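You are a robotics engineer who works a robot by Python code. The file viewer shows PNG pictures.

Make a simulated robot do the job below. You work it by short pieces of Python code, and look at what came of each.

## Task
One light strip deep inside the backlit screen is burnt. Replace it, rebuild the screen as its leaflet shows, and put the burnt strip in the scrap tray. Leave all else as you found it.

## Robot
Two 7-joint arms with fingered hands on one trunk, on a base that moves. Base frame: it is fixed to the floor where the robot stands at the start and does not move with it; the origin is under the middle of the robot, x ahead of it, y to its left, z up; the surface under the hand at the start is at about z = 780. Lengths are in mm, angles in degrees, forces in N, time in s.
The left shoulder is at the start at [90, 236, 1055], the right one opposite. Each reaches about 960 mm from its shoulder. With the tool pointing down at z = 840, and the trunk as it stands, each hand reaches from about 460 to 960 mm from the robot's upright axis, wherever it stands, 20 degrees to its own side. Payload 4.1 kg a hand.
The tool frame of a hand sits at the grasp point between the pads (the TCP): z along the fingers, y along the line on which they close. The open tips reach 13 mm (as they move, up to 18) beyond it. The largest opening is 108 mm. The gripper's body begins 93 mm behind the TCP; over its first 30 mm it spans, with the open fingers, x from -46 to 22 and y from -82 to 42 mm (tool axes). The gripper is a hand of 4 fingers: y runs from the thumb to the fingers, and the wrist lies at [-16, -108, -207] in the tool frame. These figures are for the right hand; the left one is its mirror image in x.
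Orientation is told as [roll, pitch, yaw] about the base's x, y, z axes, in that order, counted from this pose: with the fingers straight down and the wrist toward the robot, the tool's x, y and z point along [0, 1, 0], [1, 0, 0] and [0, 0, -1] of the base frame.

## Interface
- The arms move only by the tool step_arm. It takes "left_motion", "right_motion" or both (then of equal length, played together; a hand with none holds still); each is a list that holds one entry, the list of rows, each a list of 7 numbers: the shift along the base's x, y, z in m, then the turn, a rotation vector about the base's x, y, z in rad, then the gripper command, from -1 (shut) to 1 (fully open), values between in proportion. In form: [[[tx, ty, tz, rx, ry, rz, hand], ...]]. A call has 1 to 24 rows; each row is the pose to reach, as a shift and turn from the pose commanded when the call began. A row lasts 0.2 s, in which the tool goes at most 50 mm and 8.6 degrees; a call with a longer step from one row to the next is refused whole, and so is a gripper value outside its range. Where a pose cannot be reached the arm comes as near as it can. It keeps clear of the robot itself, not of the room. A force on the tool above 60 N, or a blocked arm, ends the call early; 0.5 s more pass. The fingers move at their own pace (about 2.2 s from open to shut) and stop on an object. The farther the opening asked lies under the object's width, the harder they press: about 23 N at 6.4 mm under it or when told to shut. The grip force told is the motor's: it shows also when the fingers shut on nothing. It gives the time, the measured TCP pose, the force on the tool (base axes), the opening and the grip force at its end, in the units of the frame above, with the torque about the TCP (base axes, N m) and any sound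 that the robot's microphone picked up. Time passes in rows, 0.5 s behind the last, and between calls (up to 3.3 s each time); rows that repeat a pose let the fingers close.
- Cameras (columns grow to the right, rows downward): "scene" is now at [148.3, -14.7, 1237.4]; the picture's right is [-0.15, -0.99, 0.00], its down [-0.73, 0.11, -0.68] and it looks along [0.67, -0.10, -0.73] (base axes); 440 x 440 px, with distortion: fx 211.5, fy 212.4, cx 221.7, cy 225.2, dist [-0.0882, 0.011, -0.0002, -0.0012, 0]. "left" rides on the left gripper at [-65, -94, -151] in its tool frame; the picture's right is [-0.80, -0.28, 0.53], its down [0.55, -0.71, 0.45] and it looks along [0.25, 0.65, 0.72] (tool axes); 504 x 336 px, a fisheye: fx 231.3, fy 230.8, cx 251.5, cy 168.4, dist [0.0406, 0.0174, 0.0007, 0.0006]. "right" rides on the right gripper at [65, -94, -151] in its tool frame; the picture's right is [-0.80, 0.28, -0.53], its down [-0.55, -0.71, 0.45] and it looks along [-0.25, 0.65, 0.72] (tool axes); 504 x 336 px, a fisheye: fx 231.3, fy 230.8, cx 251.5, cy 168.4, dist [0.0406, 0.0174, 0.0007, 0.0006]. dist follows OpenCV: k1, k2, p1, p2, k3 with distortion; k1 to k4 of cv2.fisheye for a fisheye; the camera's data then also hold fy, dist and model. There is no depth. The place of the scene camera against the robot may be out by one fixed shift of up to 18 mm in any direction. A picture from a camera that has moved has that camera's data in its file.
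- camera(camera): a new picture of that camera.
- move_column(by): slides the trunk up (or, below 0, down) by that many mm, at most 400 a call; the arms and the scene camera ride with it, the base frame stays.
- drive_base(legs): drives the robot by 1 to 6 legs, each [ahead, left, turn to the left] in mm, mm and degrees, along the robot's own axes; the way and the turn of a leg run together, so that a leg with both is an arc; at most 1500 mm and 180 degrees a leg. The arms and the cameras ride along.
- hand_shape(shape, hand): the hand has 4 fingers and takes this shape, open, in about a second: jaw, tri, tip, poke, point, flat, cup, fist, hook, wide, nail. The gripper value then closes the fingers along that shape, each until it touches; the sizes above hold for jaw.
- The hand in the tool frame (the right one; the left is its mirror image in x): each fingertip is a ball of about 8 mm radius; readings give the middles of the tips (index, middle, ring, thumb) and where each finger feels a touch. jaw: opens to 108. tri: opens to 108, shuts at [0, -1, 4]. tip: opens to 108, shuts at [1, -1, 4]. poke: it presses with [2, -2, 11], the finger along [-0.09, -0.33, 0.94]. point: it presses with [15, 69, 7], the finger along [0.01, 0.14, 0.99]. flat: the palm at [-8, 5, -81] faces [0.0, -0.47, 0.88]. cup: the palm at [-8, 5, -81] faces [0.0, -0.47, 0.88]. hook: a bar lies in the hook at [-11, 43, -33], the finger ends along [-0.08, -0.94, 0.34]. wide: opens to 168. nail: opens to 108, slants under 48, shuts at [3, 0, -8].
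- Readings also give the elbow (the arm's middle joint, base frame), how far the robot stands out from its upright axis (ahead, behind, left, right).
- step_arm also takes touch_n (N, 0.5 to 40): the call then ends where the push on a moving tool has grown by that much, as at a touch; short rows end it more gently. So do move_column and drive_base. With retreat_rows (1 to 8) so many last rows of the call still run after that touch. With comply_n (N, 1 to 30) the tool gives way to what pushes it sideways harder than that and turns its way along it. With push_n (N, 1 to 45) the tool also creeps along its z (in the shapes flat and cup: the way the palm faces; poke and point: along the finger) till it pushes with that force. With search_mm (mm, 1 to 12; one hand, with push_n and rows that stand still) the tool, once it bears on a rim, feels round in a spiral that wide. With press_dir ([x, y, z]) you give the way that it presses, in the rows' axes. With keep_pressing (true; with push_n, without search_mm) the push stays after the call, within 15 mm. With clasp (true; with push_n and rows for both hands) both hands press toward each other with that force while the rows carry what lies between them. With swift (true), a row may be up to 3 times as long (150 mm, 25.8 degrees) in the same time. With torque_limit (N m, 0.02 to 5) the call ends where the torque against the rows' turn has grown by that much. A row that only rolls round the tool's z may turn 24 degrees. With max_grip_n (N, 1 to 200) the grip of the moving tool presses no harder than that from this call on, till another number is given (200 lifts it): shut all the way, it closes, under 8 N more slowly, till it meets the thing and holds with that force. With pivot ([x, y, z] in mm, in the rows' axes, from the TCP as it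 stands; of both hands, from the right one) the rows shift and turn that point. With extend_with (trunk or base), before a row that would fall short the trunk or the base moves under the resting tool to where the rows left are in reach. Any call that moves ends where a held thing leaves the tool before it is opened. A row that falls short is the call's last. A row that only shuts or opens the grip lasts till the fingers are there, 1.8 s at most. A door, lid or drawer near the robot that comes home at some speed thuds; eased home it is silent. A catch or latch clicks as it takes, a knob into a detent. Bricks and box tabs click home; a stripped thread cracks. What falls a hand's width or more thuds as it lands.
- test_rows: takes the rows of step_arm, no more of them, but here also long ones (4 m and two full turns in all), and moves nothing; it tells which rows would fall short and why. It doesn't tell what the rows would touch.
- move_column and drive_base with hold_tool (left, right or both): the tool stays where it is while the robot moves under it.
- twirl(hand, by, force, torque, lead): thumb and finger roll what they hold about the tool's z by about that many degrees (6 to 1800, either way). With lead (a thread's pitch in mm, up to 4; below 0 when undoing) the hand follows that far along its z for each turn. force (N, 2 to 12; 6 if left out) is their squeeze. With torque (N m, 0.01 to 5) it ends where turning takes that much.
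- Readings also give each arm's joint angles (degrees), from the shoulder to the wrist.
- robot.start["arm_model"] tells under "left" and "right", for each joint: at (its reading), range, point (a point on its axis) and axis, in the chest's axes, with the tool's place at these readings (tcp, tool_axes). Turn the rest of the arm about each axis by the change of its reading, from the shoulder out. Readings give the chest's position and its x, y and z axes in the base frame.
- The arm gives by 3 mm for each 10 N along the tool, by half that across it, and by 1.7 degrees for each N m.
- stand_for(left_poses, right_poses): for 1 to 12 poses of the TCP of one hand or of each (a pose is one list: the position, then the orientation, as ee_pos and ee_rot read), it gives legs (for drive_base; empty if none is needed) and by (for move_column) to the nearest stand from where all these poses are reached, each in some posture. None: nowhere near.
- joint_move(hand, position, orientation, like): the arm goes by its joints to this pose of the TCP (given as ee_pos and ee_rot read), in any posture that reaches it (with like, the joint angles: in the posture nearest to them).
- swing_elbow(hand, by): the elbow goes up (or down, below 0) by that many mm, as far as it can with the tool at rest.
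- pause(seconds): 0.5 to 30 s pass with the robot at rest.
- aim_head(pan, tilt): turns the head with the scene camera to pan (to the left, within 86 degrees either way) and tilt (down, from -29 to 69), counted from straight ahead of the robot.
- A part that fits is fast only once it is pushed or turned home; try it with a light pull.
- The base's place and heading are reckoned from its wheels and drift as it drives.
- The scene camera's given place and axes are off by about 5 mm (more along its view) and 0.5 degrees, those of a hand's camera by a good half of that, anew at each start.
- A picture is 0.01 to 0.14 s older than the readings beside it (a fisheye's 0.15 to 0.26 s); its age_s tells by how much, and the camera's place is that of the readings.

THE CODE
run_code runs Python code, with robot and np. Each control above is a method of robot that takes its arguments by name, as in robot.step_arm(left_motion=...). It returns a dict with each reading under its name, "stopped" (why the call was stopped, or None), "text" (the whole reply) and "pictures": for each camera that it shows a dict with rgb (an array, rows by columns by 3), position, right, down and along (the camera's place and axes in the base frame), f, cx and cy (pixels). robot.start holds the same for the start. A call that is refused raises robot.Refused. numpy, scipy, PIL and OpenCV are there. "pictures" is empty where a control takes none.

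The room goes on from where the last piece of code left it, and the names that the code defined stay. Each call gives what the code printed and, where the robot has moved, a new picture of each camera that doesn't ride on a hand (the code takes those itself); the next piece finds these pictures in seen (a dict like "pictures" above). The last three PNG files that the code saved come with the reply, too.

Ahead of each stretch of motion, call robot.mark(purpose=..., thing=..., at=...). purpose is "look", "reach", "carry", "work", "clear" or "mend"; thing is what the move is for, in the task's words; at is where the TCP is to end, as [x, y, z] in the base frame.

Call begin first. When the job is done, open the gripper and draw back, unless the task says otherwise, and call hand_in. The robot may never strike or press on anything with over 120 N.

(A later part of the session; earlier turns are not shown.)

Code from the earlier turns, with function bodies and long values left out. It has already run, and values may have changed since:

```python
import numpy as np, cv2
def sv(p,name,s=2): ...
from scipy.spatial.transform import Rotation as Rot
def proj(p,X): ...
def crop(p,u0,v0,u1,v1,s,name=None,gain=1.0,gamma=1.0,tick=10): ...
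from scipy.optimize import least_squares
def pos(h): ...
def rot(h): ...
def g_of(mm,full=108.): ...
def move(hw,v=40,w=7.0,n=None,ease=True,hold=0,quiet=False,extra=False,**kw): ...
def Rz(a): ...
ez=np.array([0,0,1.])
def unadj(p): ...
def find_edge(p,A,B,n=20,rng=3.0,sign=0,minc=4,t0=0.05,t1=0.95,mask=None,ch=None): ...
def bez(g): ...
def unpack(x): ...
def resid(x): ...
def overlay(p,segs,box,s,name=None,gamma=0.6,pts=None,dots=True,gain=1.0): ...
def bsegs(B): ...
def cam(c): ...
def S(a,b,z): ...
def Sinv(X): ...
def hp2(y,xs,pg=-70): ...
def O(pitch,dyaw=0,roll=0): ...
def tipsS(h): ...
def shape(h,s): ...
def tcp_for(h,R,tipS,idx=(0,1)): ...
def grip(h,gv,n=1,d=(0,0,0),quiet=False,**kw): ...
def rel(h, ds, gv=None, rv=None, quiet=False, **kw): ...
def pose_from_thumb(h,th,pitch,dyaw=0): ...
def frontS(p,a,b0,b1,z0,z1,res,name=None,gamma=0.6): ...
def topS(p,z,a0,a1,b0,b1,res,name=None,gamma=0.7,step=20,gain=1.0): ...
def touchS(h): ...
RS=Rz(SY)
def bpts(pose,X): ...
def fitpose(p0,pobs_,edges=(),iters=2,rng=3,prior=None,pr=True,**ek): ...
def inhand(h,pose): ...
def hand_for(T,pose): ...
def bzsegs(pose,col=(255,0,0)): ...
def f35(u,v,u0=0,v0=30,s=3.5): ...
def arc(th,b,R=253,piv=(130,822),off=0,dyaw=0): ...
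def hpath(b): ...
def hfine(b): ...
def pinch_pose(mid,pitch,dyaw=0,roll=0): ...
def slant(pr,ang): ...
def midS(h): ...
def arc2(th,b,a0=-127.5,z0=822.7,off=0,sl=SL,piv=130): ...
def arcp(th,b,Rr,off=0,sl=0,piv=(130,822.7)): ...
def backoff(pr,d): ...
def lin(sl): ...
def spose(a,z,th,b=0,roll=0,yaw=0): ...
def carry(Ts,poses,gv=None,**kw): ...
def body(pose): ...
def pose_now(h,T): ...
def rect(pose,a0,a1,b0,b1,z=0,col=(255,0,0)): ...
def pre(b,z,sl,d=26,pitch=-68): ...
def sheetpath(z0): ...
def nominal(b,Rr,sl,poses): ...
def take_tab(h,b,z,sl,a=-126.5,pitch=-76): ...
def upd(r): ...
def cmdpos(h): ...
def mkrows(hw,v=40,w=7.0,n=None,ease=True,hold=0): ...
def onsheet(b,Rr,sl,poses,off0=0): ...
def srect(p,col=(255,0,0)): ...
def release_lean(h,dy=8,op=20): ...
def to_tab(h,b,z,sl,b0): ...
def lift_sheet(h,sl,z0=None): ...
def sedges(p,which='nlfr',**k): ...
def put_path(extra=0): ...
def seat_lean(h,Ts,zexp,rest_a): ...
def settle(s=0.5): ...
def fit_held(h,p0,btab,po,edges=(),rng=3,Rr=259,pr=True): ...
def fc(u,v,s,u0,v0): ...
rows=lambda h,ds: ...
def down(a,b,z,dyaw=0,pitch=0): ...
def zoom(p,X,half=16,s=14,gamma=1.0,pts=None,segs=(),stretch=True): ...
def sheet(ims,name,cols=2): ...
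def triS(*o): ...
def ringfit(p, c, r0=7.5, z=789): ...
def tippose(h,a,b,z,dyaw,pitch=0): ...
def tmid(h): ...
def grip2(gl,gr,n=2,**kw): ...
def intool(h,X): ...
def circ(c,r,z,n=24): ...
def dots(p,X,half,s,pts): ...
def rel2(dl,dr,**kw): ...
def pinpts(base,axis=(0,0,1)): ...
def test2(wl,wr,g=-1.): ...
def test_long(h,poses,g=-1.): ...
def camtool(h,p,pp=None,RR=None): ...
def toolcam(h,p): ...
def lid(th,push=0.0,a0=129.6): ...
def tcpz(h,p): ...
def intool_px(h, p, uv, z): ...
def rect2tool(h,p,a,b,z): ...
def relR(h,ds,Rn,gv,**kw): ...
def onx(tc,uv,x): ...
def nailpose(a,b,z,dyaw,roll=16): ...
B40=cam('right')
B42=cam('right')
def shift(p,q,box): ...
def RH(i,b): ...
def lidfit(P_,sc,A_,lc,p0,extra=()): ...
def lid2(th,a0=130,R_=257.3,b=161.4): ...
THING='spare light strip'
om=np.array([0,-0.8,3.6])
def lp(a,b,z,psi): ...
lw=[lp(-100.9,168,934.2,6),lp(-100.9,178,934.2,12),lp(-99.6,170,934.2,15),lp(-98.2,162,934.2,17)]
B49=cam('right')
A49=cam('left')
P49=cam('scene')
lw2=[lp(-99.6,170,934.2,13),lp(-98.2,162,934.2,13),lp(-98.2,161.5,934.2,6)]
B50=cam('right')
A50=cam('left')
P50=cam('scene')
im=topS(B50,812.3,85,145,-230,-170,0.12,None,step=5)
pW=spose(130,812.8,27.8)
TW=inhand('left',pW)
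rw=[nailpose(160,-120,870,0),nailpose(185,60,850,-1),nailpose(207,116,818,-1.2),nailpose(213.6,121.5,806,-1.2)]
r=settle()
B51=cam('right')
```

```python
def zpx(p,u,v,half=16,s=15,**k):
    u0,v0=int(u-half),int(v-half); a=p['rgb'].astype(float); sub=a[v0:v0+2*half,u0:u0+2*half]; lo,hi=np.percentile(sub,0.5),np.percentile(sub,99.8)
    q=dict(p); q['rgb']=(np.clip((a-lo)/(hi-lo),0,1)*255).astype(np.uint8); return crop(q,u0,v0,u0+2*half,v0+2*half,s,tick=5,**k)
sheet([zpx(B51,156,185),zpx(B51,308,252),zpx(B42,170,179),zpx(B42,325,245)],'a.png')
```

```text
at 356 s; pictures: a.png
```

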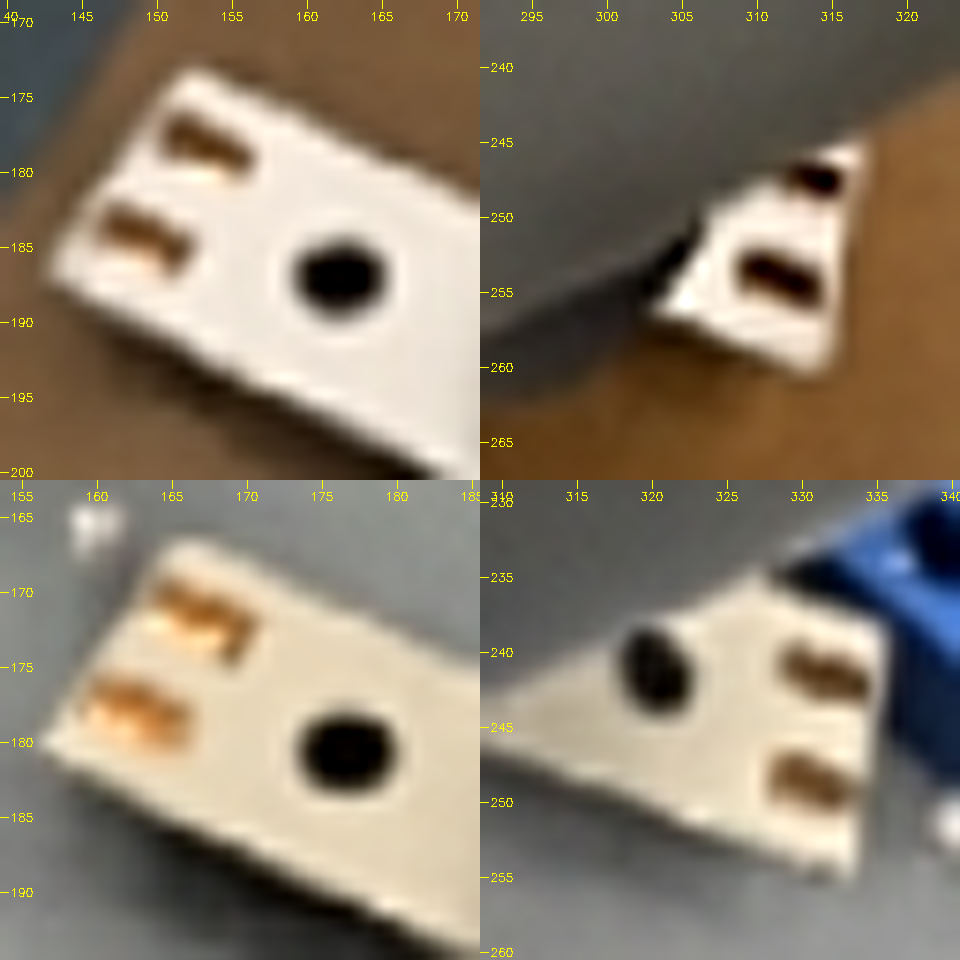

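```python
FE={'lpf':(75.6,3.6),'lpn':(75.6,-3.6),'lh':(65,0),'rh':(-65,0),'rpf':(-75.6,3.6),'rpn':(-75.6,-3.6)}
def stripfit(p,obs,Rh,free_tilt=False,pr=True):
    # returns strip centre relative to the TCP in S axes (a,b,z), yaw, tilt(roll about a)
    tc=toolcam('right',p)
    def pts(x):
        Rs=Rot.from_euler('z',x[3],degrees=True).as_matrix()@Rot.from_euler('x',x[4] if free_tilt else 0,degrees=True).as_matrix()
        return lambda k:(Rh.T@RS@(x[:3]+Rs@np.array([FE[k][1],FE[k][0],0])))
    f=lambda x:np.concatenate([proj(tc,pts(x)(k))-np.array(uv) for k,uv in obs.items()]+[[x[4]*0.02]])
    s_=least_squares(f,np.array([0,0,-5,0,0.])); 
    if pr: print(s_.x.round(2),'rms',np.sqrt(np.mean(s_.fun**2)).round(2))
    return s_.x
o42={'lpf':(167.2,172),'lpn':(162.8,178),'lh':(176.7,180.7),'rh':(320.3,241.3),'rpf':(331.5,241.3),'rpn':(330.7,248.5)}
o51={'lpf':(153.2,178.2),'lpn':(149.3,184.3),'lh':(162.2,187),'rpn':(311.7,254.1)}
Rh0=O(0,0)@Rot.from_euler('y',16,degrees=True).as_matrix()
stripfit(B42,o42,Rh0); stripfit(B42,o42,Rh0,True); stripfit(B42,{k:o42[k] for k in o51},Rh0)
x51=stripfit(B51,o51,rot('right')); stripfit(B51,o51,rot('right'),True); print(tcpz('right',B51))
```

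```text
[-0.47 -2.55  1.22 -0.08  0.  ] rms 0.2
[-0.36 -2.28  1.03 -0.38 -0.53] rms 0.2
[-0.46 -2.61  1.4   0.01  0.  ] rms 0.16
[ -5.05   8.62 -10.7   -1.36   0.  ] rms 0.2
[ -5.35   7.67 -10.2   -0.42   1.87] rms 0.17
805.1529502429652
at 356 s; pictures: none, as the robot has not moved
```

```python
d=RS@np.array([x51[0]+0.47,0,x51[2]-1.22-1.2]); print(d)
robot.mark(purpose='reach',thing=THING,at=list(map(float,pos('right')+d)))
dh=d*[1,1,0]
r=rel('right',[dh*0.7+d*0.15*ez,dh+d*0.55*ez,dh+d*0.9*ez,d,d],gv=[g_of(26),g_of(25),g_of(24),g_of(22),g_of(22)],quiet=True)
B52=cam('right')
r=grip('right',-1,n=5,max_grip_n=12)
print(r['right_fingertips'])
B53=cam('right')
sheet([zpx(B53,165,180),zpx(B53,317,246),zpx(B53,250,208,half=30,s=8),zpx(B40,250,208,half=30,s=8)],'a.png')
```

```text
[ -4.57  -0.27 -13.12]
t 360.0 stopped: None
  right [800.0, 90.9, 791.5] [15.9, 0.1, 2.3] F [-0.9, 1.4, 1.8] T [0.0, -0.02, 0.04] open 6.1 gf 12.1
  * left_mean force : [-0.12, 0.16, -0.04]
  * left_touch : [[-10.7, -2.1, 4.5], [12.2, -1.4, 3.1], None, [-1.4, -2.8, 2.5]]
  * right_mean force : [-0.11, 0.16, 1.03]
  * right_touch : [[1.0, 8.4, 0.4], None, None, [1.2, -8.0, -1.1]]
  * right joints allow a turn about the tool's z of : [0.0, -10.0]
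[[224.6 125.5 798.6]
 [208.9  99.9 848. ]
 [205.6  81.  851.7]
 [199.2 124.5 799. ]]
[[1.9, 12.1, -6.9], [-9.5, -3.2, -61.4], [-26.7, -6.1, -70.2], [0.5, -13.2, -7.6]]
at 360 s; pictures: scene, a.png
```

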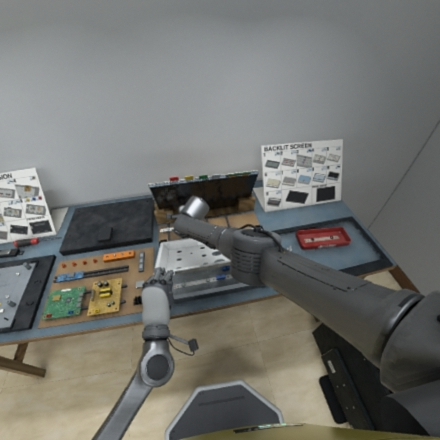

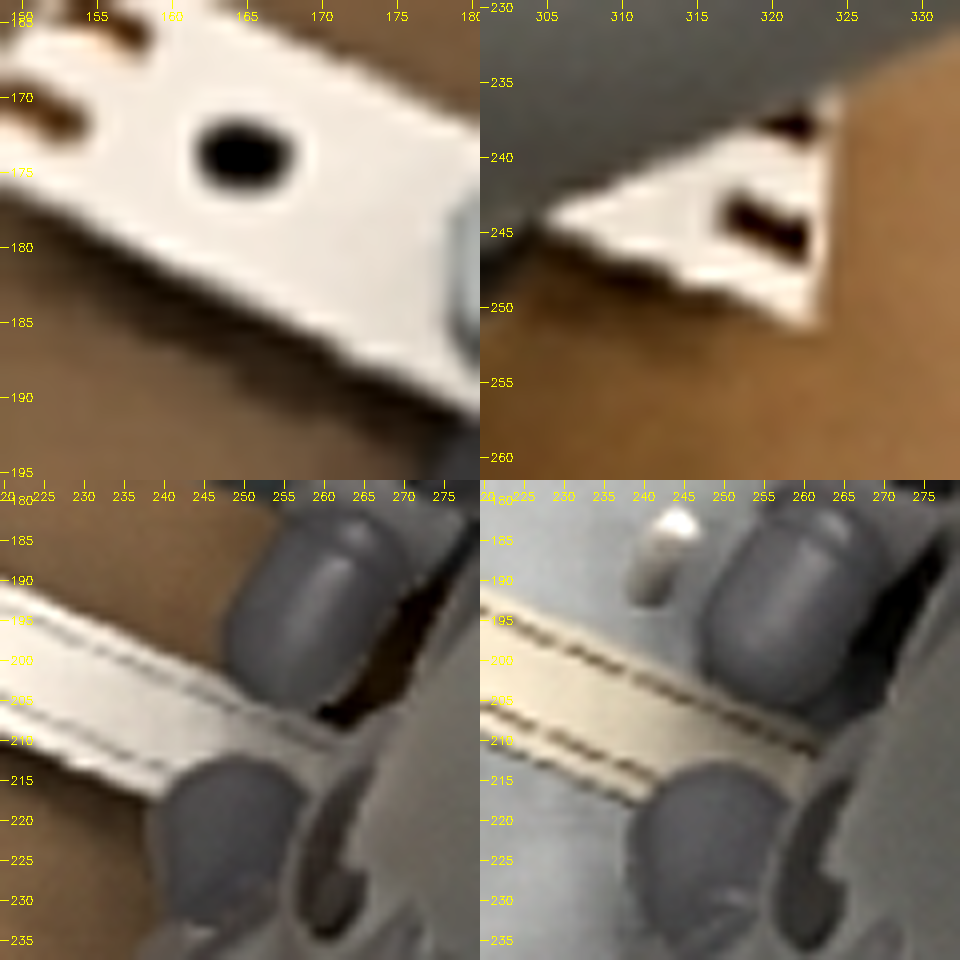

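```python
def track(p,q,obs,half=5):
    # follow features from picture p to q by local ECC
    o={}
    a=p['rgb'].astype(np.float32).mean(2); b=q['rgb'].astype(np.float32).mean(2)
    for k,(u,v) in obs.items():
        ui,vi=int(round(u)),int(round(v)); T_=a[vi-half:vi+half+1,ui-half:ui+half+1]; R_=8
        m=cv2.matchTemplate(b[vi-half-R_:vi+half+R_+1,ui-half-R_:ui+half+R_+1],T_,cv2.TM_CCOEFF_NORMED)
        _,mx,_,(x,y)=cv2.minMaxLoc(m)
        def sub(c0,c1,c2): return 0.5*(c0-c2)/(c0-2*c1+c2)
        dx=sub(*m[y,x-1:x+2]) if 0<x<2*R_ else 0; dy=sub(*m[y-1:y+2,x]) if 0<y<2*R_ else 0
        o[k]=(round(u+x-R_+dx,2),round(v+y-R_+dy,2))
    return o
o53={'lpn':(151.2,171.1),'lh':(164.8,173.9),'rpn':(319.7,244.7)}
stripfit(B53,o53,rot('right'))
robot.mark(purpose='carry',thing=THING,at=list(map(float,pos('right')+[-2,0,8])))
r=rel('right',[(0,0,2),(-1,0,5),(-2,0,8),(-2,0,8)])
print(r['right_fingertips'])
B54=cam('right'); o54=track(B53,B54,o53); print(o54); stripfit(B54,o54,rot('right'),True)
r=settle(0.8); B55=cam('right'); o55=track(B53,B55,o53); print(o55,r['right_opening'],r.get('right_touch')); sv(B55,'a.png',2)
```

```text
[-0.07  8.79  1.86 -1.61  0.  ] rms 0.17
t 362.1 stopped: None
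  right [794.8, 88.1, 800.2] [15.9, 0.1, 2.2] F [-0.1, 0.2, -0.2] T [0.02, 0.0, 0.0] open 6.2 gf 5.0
  * left_touch : [[-7.7, -2.2, 4.4], [10.2, -0.8, 3.2], None, [-0.8, -2.9, 2.4]]
  * right_touch : [[-1.1, 9.4, 0.0], None, None, [2.0, -6.0, -0.7]]
  * right joints allow a turn about the tool's z of : [20.0, -20.0]
[[219.2 123.  807.3]
 [203.5  97.9 856.5]
 [201.1  78.3 860.4]
 [195.7 123.4 809.6]]
[[1.9, 12.1, -6.9], [-9.1, -3.2, -61.1], [-26.9, -5.2, -70.2], [2.4, -11.4, -9.1]]
{'lpn': (np.float32(153.61), 163.1), 'lh': (np.float32(166.44), 165.9), 'rpn': (np.float32(315.47), np.float32(246.67))}
[ 2.8  11.67  1.33 -6.03 -0.05] rms 0.04
{'lpn': (np.float32(153.69), 163.1), 'lh': (np.float32(166.45), 165.9), 'rpn': (np.float32(315.46), np.float32(246.68))} 6.2 [[-1.3, 9.4, -0.2], None, None, [2.0, -6.0, -1.5]]
at 363 s; pictures: scene, a.png
```

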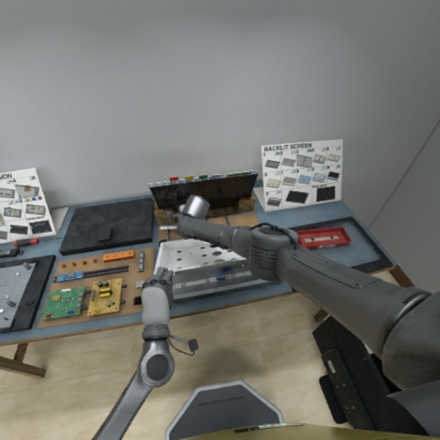

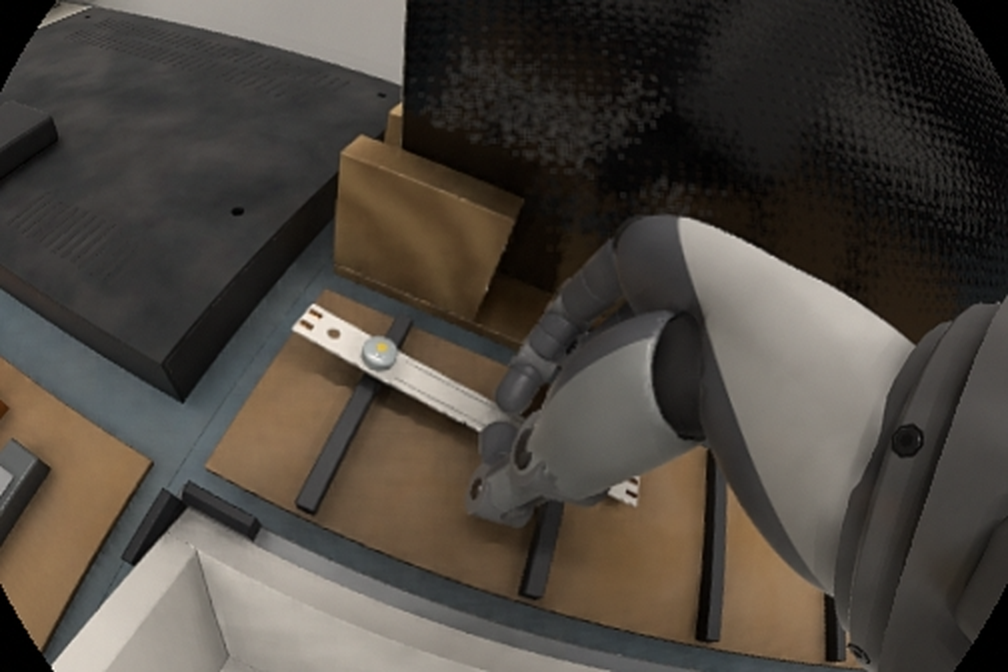

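```python
sheet([zpx(B55,160,163),zpx(B55,312,246)],'a.png')
```

```text
at 363 s; pictures: a.png
```

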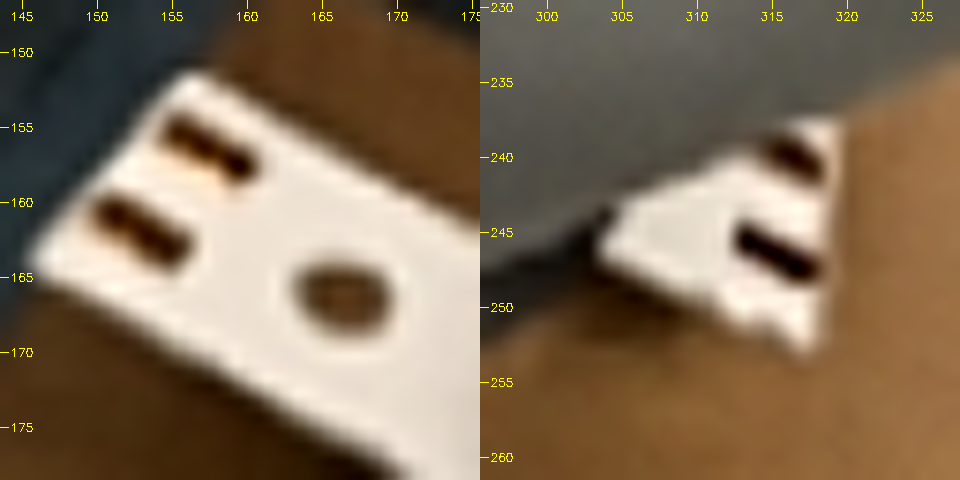

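```python
o55={'lpf':(157.5,156.5),'lpn':(153,162.2),'lh':(166.5,166.5),'rpn':(315.4,246.5)}
stripfit(B55,o55,rot('right')); stripfit(B55,o55,rot('right'),True)
def lidp(th,dl=0): return spose(130+dl*np.cos(np.radians(th)),812.8-dl*np.sin(np.radians(th)),th)
rw1=[nailpose(198,108,818,-1),nailpose(180,30,850,0),nailpose(165,-170,862,2),nailpose(125,-330,862,3)]
lw2=[hand_for(TW,lidp(t,d_)) for t,d_ in ((34,0.5),(44,1.2),(56,1.8),(67,2),(76,2),(76,2),(76,2))]
rw2=[nailpose(85,-335,862,3),nailpose(30,-325,862,4),nailpose(-15,-300,862,4),nailpose(-30,-240,860,4),nailpose(-22,-150,852,4),nailpose(-5,10,834,4),nailpose(6,80,808,4.5)]
test_long('right',rw1+rw2); test_long('left',lw2)
robot.mark(purpose='carry',thing=THING,at=list(map(float,S(8,80,785))))
r=move({'right':rw1},v=[16,36,45,42])
if r['stopped'] is None and r.get('right_touch'):
    r=move({'left':lw2,'right':rw2},v=[36,36,36,36,38,38,24],w=6,hold=1)
    r=settle(); print(r['left_mean force'],r['right_opening'],r.get('right_touch'))
B56=cam('right'); A56=cam('left'); sv(B56,'a.png',2); sv(A56,'b.png',2)
```

```text
[ 2.53 12.03  1.98 -5.89  0.  ] rms 0.47
[ 1.16  8.36  3.46 -1.98  6.6 ] rms 0.27
every row is in reach
every row is in reach
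t 364.9 stopped: stopped in row 8 (right hand): the held thing left the tool; the commanded pose is now the measured one
  right [772.0, -85.7, 858.3] [16.1, -0.3, 4.2] F [-0.2, 0.9, -0.1] T [-0.03, -0.02, -0.03] open 0.1 gf 7.0
  * left_touch : [[-9.4, -0.8, 3.4], [9.8, 0.7, 2.9], None, [-2.4, -2.8, 1.9]]
  * right joints allow a turn about the tool's z of : [90.0, -30.0]
  * stopped in row 8 (right hand) : the held thing left the tool; the commanded pose is now the measured one
at 365 s; pictures: scene, a.png, b.png
```

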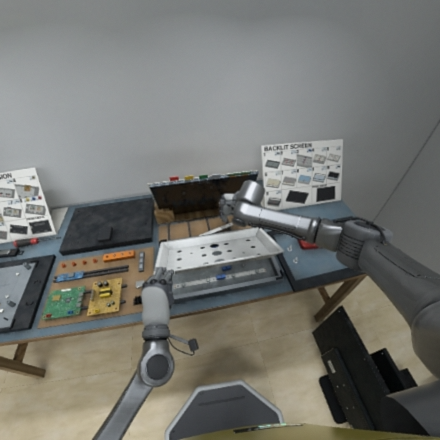

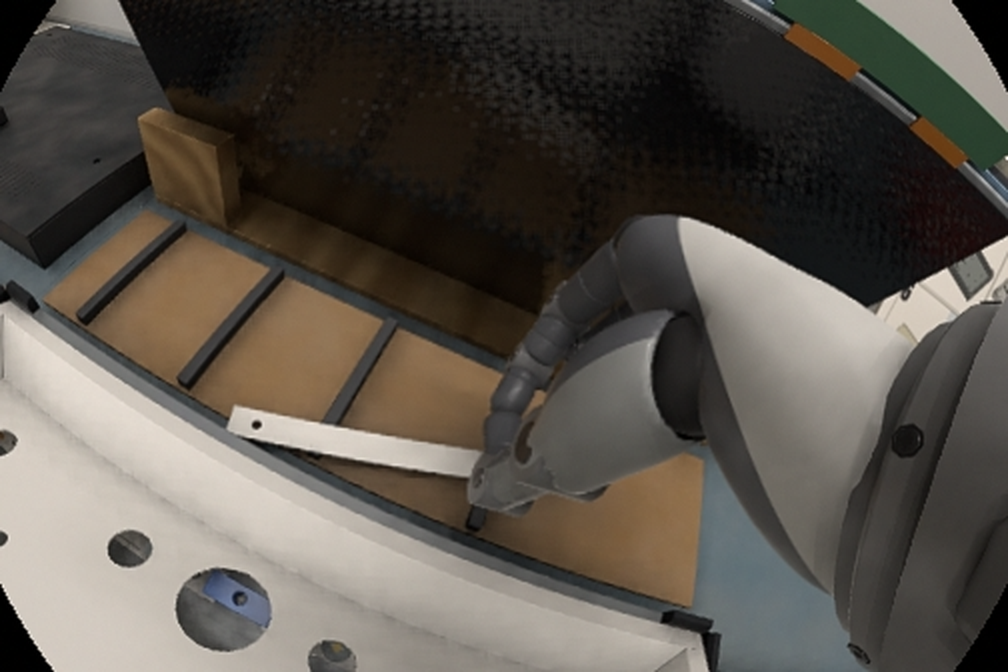

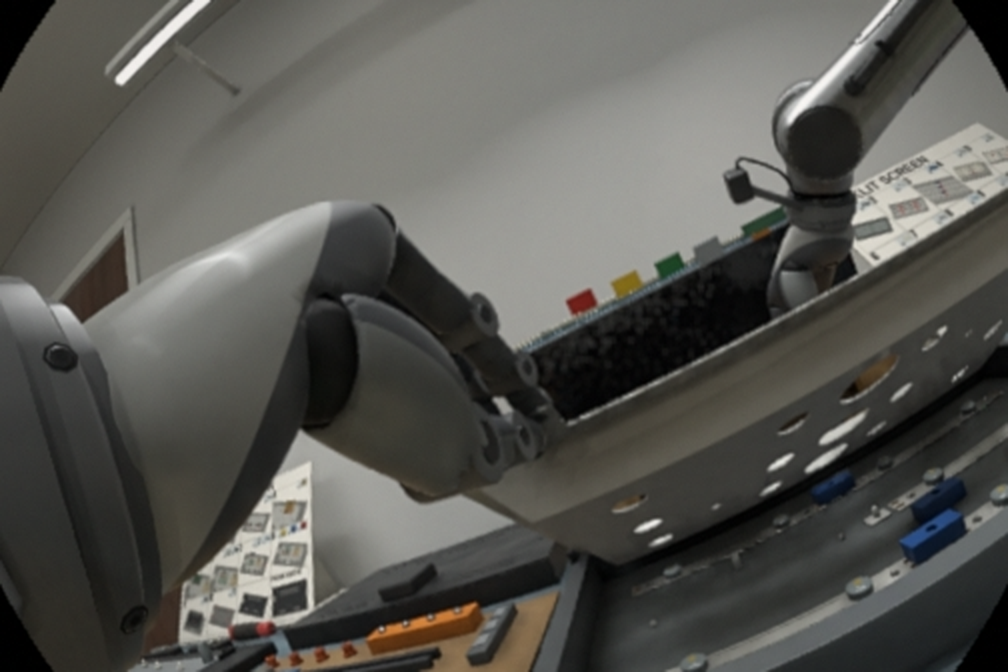

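```python
r=settle(); print(r['text'].split('heard')[-1][:80] if 'heard' in r['text'] else 'no sound')
B57=cam('right'); P57=cam('scene')
crop(B57,100,170,330,300,4.5,'a.png',gamma=0.8); crop(P57,180,205,260,250,13,'b.png',gamma=0.9)
print(Sinv(pos('right')))
```

```text
no sound
[172.96 -49.15 856.5 ]
at 365 s; pictures: scene, a.png, b.png
```

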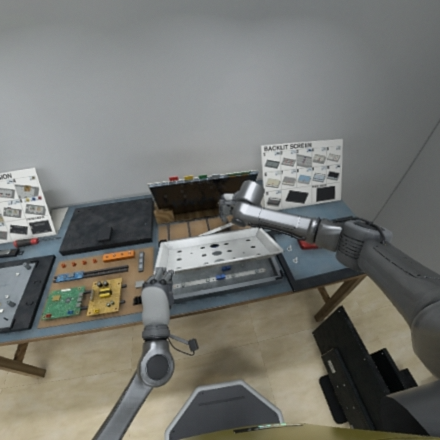

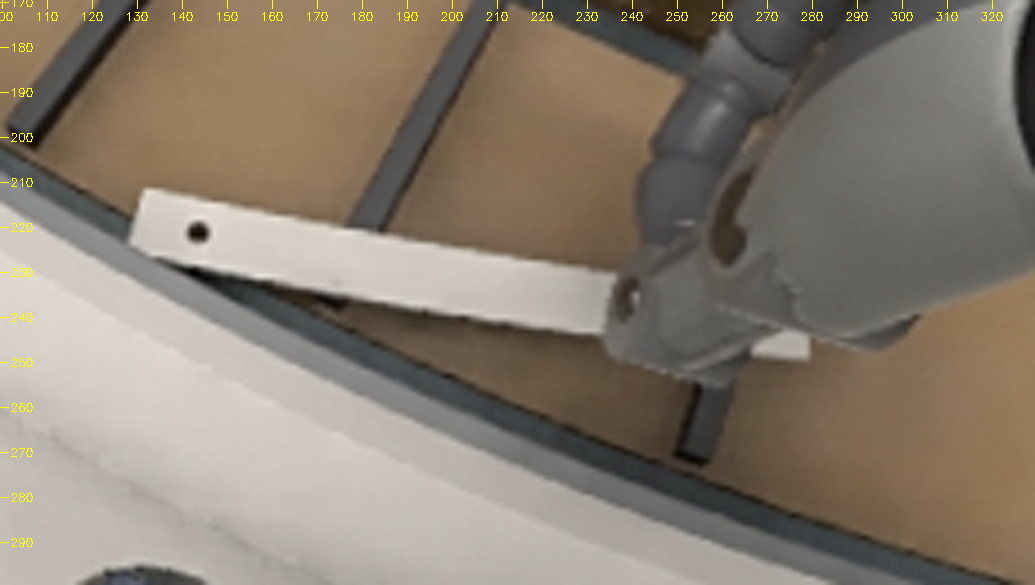

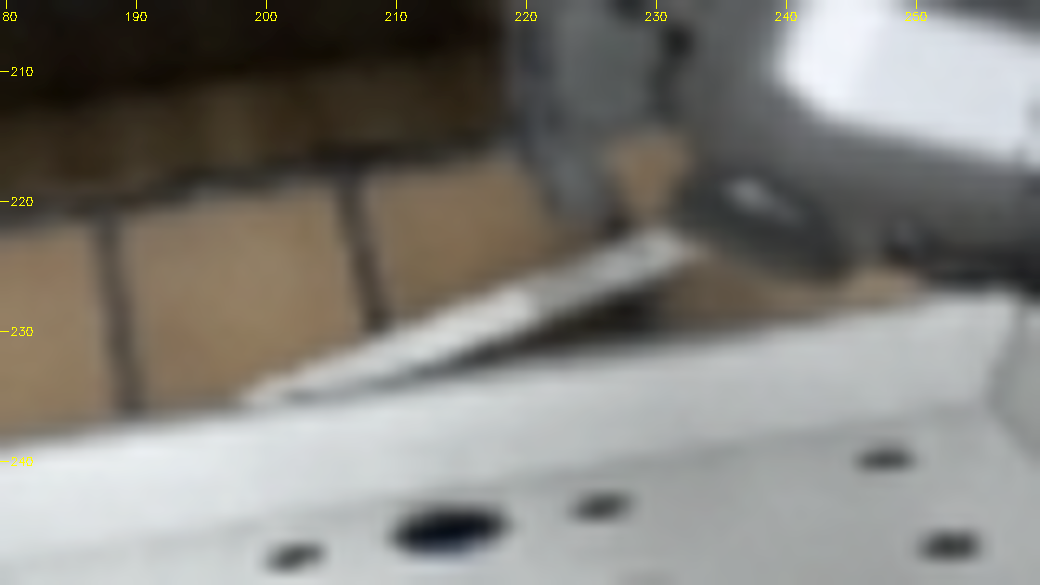

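```python
sheet([zpx(B57,140,220,half=20,s=12),zpx(B57,268,244,half=20,s=12)],'a.png')
SP={'lf':(8,80,0),'ln':(-8,80,0),'rf':(8,-80,0),'rn':(-8,-80,0),'lh':(0,65,0),'rh':(0,-65,0)}
po=[(B57,SP['lf'],np.array([131.6,211.0])),(B57,SP['lh'],np.array([143.6,221])),(B57,SP['rn'],np.array([279.4,249.2])),(P57,SP['lf'],np.array([198,234.7])),(P57,SP['rh'],np.array([228,223.6])),(P57,SP['rn'],np.array([233,224.2]))]
ed=[(B57,(8,70,0),(8,-20,0)),(B57,(-8,55,0),(-8,-25,0))]
xs=fitpose([180,-30,796,0,0,20],po,ed,prior=[50,50,10,5,10,20])
for k,v_ in SP.items(): print(k,Sinv(bpts(xs,v_)).round(1))
sg=rect(xs,-8,8,-80,80)
overlay(B57,sg,(100,170,330,300),4.5,'b.png',gamma=0.8)
topS(B57,792.5,130,250,-130,110,0.24,'c.png',step=10)
```

```text
pose [168.7 -25.  796.    0.4  -3.   16.6] rms 0.16
 pts [[-0.2, 0.0], [-0.1, 0.3], [0.4, 0.4], [0.0, 0.3], [0.7, 1.0], [-0.4, 0.4]]
 edges [(20, 0.0), (20, -0.0)]
lf [153.5  54.  796.9]
ln [138.2  49.4 796.1]
rf [199.2 -99.4 795.9]
rn [ 183.9 -103.9  795. ]
lh [150.2  37.3 796.4]
rh [187.3 -87.3 795.6]
at 365 s; pictures: a.png, b.png, c.png
```

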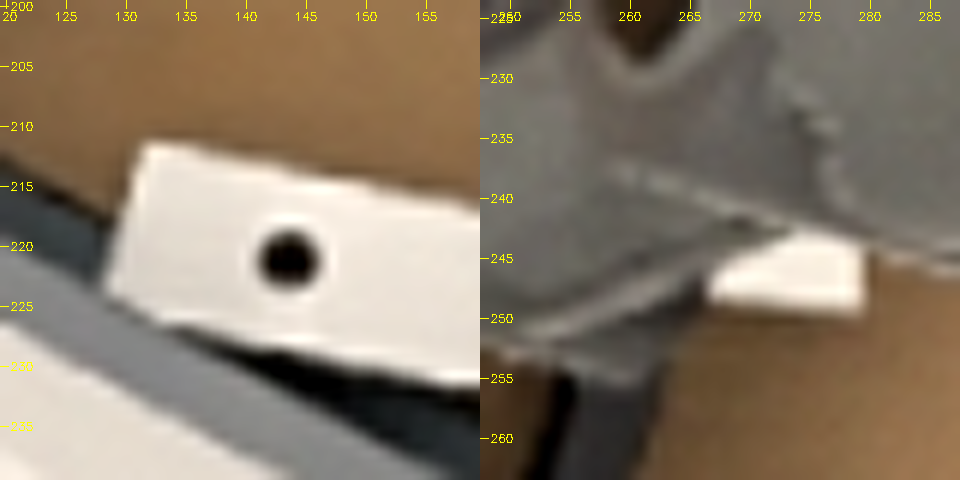

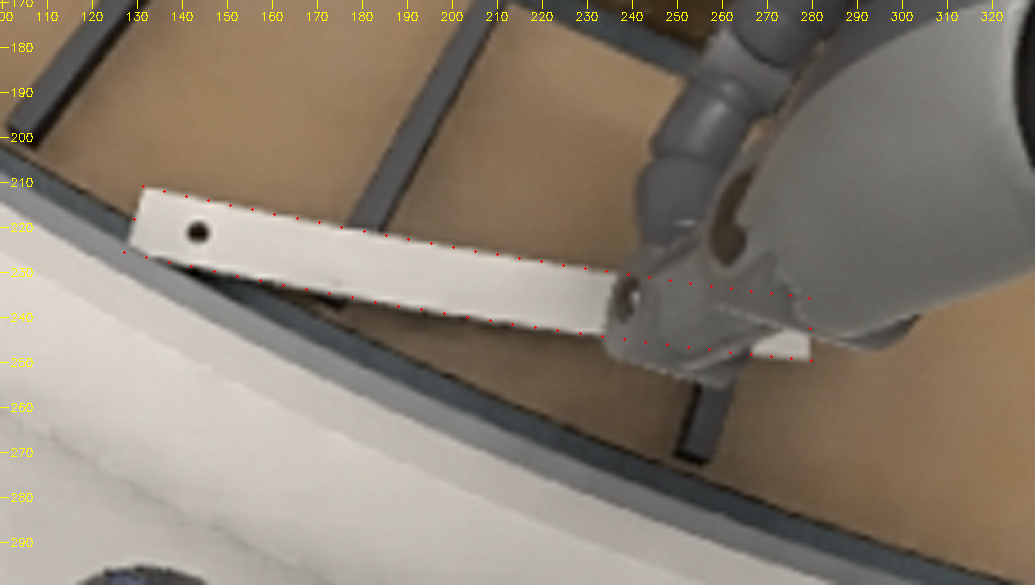

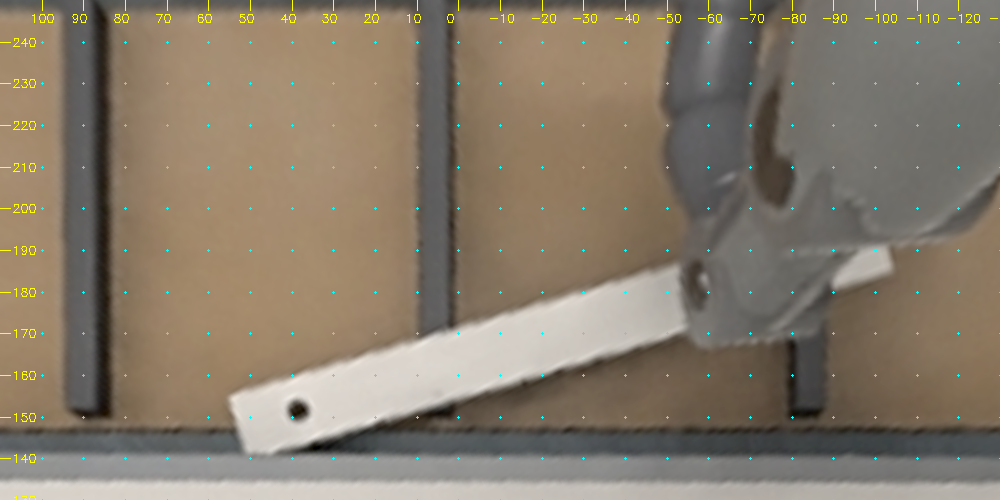

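```python
sc_=np.array([168.7,-25.]); su=np.array([-np.sin(np.radians(16.6)),np.cos(np.radians(16.6))])
pk=sc_-25*su; print(pk)
def rolled(mid,dyaw,roll,pitch=0):
    R=O(pitch,dyaw)@Rot.from_euler('y',roll,degrees=True).as_matrix(); return S(*mid)-R@np.array([0,-0.8,3.6]),R
pre_l=[slant(pinch_pose((-150,160,850),-70),-14),rolled((-60,100,920),5,-8,-35),rolled((100,0,900),14,-5,-5)]
for roll in (0,-5,-8):
    print(robot.test_rows(left_motion=[[[*map(float,(p-pos('left'))/1000),*map(float,Rot.from_matrix(R@rot('left').T).as_rotvec()),-0.5] for p,R in pre_l+[rolled((*pk,793.5),16.6,roll)]]])['text'][:420])
for mid in ((-20,0,960),(-20,0,1000),(30,0,980)):
    print(mid); test2([rolled((mid[0]-30,60,mid[2]),0,-45),rolled((mid[0],mid[1],mid[2]+24),0,-90)],[rolled((mid[0],-120,mid[2]-24),0,50),rolled((mid[0],mid[1],mid[2]-24),0,90)])
test_long('right',[rolled((0,0,950),0,10,-30),slant(pinch_pose((-150,150,860),-68),14),slant(pinch_pose((-128.6,160,822),-76),14)]+[arcp(t,160,259,0,14,piv=(130,812.5)) for t in (20,50,76)])
```

```text
[175.84 -48.96]
left hand would fall short: row 3, 4 (row 3: the arm would meet the robot's body; short by 22.0 mm and 4.0 degrees; the last pose is in reach with the trunk moved by -250.0 mm; with extend_with the robot looks for a place from which the rows are in reach)
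left fingertips at the last pose, as now bent (base frame): [[781.0, -95.0, 793.0], [776.0, -76.0, 793.0], [761.0, -63.0, 868.0], [767.0, -91.0, 795.0]]
left hand would fall short: row 3, 4 (row 3: the arm would meet the robot's body; short by 22.0 mm and 4.0 degrees; the last pose is in reach with the trunk moved by -150.0 mm; with extend_with the robot looks for a place from which the rows are in reach)
left fingertips at the last pose, as now bent (base frame): [[781.0, -95.0, 794.0], [776.0, -76.0, 792.0], [759.0, -57.0, 865.0], [767.0, -90.0, 795.0]]
left hand would fall short: row 3, 4 (row 3: the arm would meet the robot's body; short by 22.0 mm and 4.0 degrees; the last pose is in reach with the trunk moved by -150.0 mm; with extend_with the robot looks for a place from which the rows are in reach)
left fingertips at the last pose, as now bent (base frame): [[781.0, -95.0, 794.0], [776.0, -76.0, 791.0], [758.0, -53.0, 863.0], [767.0, -90.0, 795.0]]
(-20, 0, 960)
['every row is in reach']
(-20, 0, 1000)
['every row is in reach']
(30, 0, 980)
['every row is in reach']
right hand would fall short: row 4, 5, 6 (row 4: the arm would meet the other arm; short by 17.0 mm and 1.0 degrees; another posture of the arm reaches the last pose; with extend_with the robot looks for a place from which the rows are in reach)
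at 365 s; pictures: scene
```

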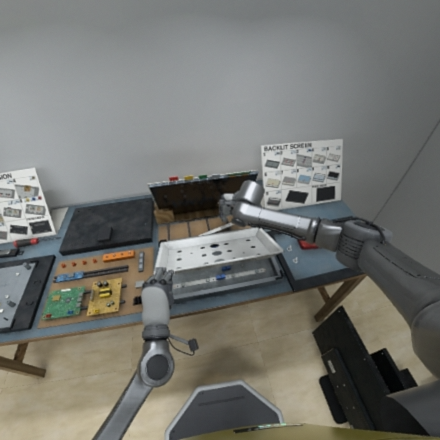

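```python
hoL=rolled((-20,0,984),0,-90); hoR=rolled((-20,0,937),0,90)
wl=[slant(pinch_pose((-160,170,850),-70),-14),rolled((-60,110,984),0,-60,-10),hoL,rolled((-40,200,960),0,-45),rolled((-20,330,900),-10,0),rolled((-20,330,900),-10,0),rolled((-20,330,900),-10,0),rolled((-20,330,900),-10,0),rolled((-20,330,900),-10,0),rolled((-20,200,860),0,0),rolled((8,70,795),0,0),rolled((-24,-28,793),0,0),rolled((8,0,793),0,0)]
wr=[rolled((*pk,793.5),16.6,0),rolled((40,-120,937),0,50),hoR,rolled((-80,-60,930),0,40,-30),slant(pinch_pose((-150,100,870),-66),14),slant(pinch_pose((-128.6,160,822),-76),14)]+[arcp(t,160,259,0,14,piv=(130,812.5)) for t in (20,50,76,76,76,76,76)]
test2(wl,wr)
```

```text
['left hand would fall short: row 12 (row 12: the arm would meet the other arm; short by 74.0 mm and 0.0 degrees; another posture of the arm reaches the last pose; with extend_with the robot looks for a place from which the rows are in reach)', "right hand would fall short: row 5, 6, 7, 8, 9, 10, 11, 12, 13 (row 5: the arm would meet the robot's body; short by 68.0 mm and 16.0 degrees; another posture of the arm reaches the last pose; with extend_with the robot looks for a place from which t"]
at 365 s; pictures: scene
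```

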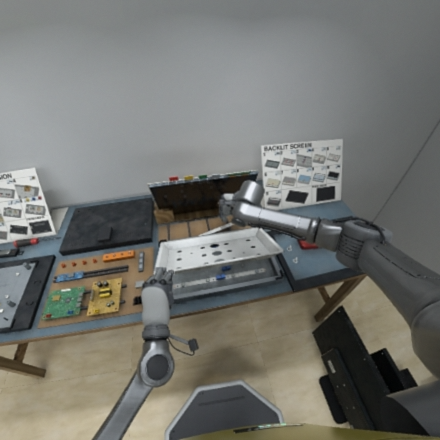

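```python
def t2(wl,wr):
    mk=lambda h,poses:[[[*map(float,(k[0]-pos(h))/1000),*map(float,Rot.from_matrix(k[1]@rot(h).T).as_rotvec()),-1.] for k in poses]]
    t=robot.test_rows(left_motion=mk('left',wl),right_motion=mk('right',wr))['text']; return [k[:150] for k in t.split('\n') if 'fingertips' not in k]
away=rolled((-20,330,900),-10,0)
for sl in (14,20,26,32,40):
  for nm,route in (('direct',[rolled((40,-60,950),10,10,-20)]),('via ho',[rolled((40,-120,937),0,50),hoR,rolled((-60,0,930),15,40,-30)])):
    wr=route+[slant(pinch_pose((-140,130,870),-62),sl),slant(pinch_pose((-152,160,824),-73),sl),slant(pinch_pose((-128.6,160,822),-76),sl)]+[arcp(t,160,259,0,sl,piv=(130,812.5)) for t in (20,50,76,76,76,76)]
    n=len(wr); wl=[rolled((-60,280,930),-10,-10,-30)]+[away]*(n-4)+[rolled((-20,200,860),0,0),rolled((8,70,795),0,0),rolled((-24,-28,793),0,0)]
    print(sl,nm,n,t2(wl,wr))
```

```text
14 direct 10 ['every row is in reach']
14 via ho 12 ["right hand would fall short: row 4, 5, 6, 7, 8 (row 4: the arm would meet the robot's body; short by 57.0 mm and 17.0 degrees; another posture of the "]
20 direct 10 ['every row is in reach']
20 via ho 12 ['left hand would fall short: row 12 (row 12: the arm would meet the other arm; short by 94.0 mm and 0.0 degrees; another posture of the arm reaches the', "right hand would fall short: row 4, 5, 6, 7, 8, 9, 10, 11 (row 4: the arm would meet the robot's body; short by 44.0 mm and 12.0 degrees; another post"]
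26 direct 10 ['every row is in reach']
26 via ho 12 ['left hand would fall short: row 11, 12 (row 11: the arm would meet the other arm; short by 115.0 mm and 0.0 degrees; another posture of the arm reache', "right hand would fall short: row 8, 9, 10, 11, 12 (row 8: the arm would meet the robot's body; short by 117.0 mm and 26.0 degrees; another posture of "]
32 direct 10 ['every row is in reach']
32 via ho 12 ['left hand would fall short: row 11 (row 11: the arm would meet the other arm; short by 108.0 mm and 0.0 degrees; another posture of the arm reaches th', "right hand would fall short: row 8, 9, 10, 11 (row 8: the arm would meet the robot's body; short by 103.0 mm and 23.0 degrees; another posture of the "]
40 direct 10 ['every row is in reach']
40 via ho 12 ['every row is in reach']
at 365 s; pictures: scene
```

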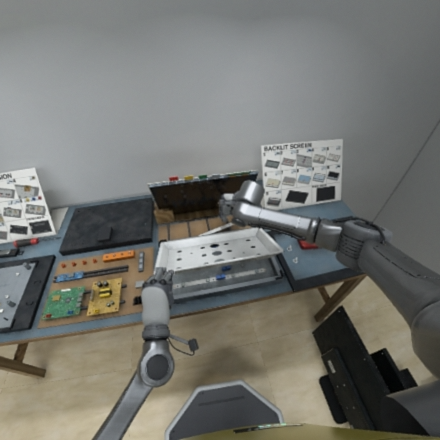

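```python
robot.mark(purpose='mend',thing=THING,at=list(map(float,S(*pk,797))))
shape('right','tri')
def lid3(th,psi,R_=258.0,b=161.5):
    p,R=arcp(th,b,R_,14*max(0,1-th/20),-14,piv=(130,813.3)); c0=p+R@om; R2=Rz(psi)@R; return c0-R2@om,R2
lw=[lid3(22,6),lid3(15,5),lid3(9,4),lid3(5,3),lid3(2.6,2)]
rw=[rolled((175,-49,848),6,11)+(g_of(80),),rolled((176,-49,838),12,5)+(g_of(55),),rolled((177,-49,828),16.6,0)+(g_of(32),),rolled((177,-49,820),16.6,0)+(g_of(22),),rolled((177,-48.6,814),16.6,0)+(g_of(22),)]
print(t2(lw,rw))
r=move({'left':lw,'right':rw},v=[18,18,16,10,7],w=4,hold=2)
print(midS('left'),r['right_fingertips'])
B58=cam('right'); P58=cam('scene'); sv(B58,'a.png',2); topS(B58,794.5,125,230,-120,70,0.2,'b.png',step=10)
```

```text
['every row is in reach']
t 370.2 stopped: None
  left [454.5, 106.9, 826.8] [-14.3, -75.4, 6.0] F [0.7, 0.5, -0.1] T [0.0, -0.1, 0.07] open 0.0 gf 23.2
  right [778.7, -83.6, 817.5] [-0.1, 0.0, 20.0] F [-0.5, -1.1, -0.9] T [0.02, -0.03, 0.0] open 21.6 gf 0.0
  * left_mean force : [0.0, 0.47, 0.58]
  * left_touch : [[-9.8, -2.1, 5.2], [9.9, -1.0, 5.0], None, [-1.9, -3.4, 2.3]]
  * right_mean force : [-0.08, 0.39, -0.06]
  * left joints allow a turn about the tool's z of : [150.0, -50.0]
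  * right joints allow a turn about the tool's z of : [80.0, -20.0]
[-129.4   161.22  822.81] [[8.3, 18.2, 4.2], [-9.7, 17.9, 3.2], [-27.0, -8.4, -59.0], [-0.6, -19.3, 2.5]]
at 370 s; pictures: scene, a.png, b.png
```

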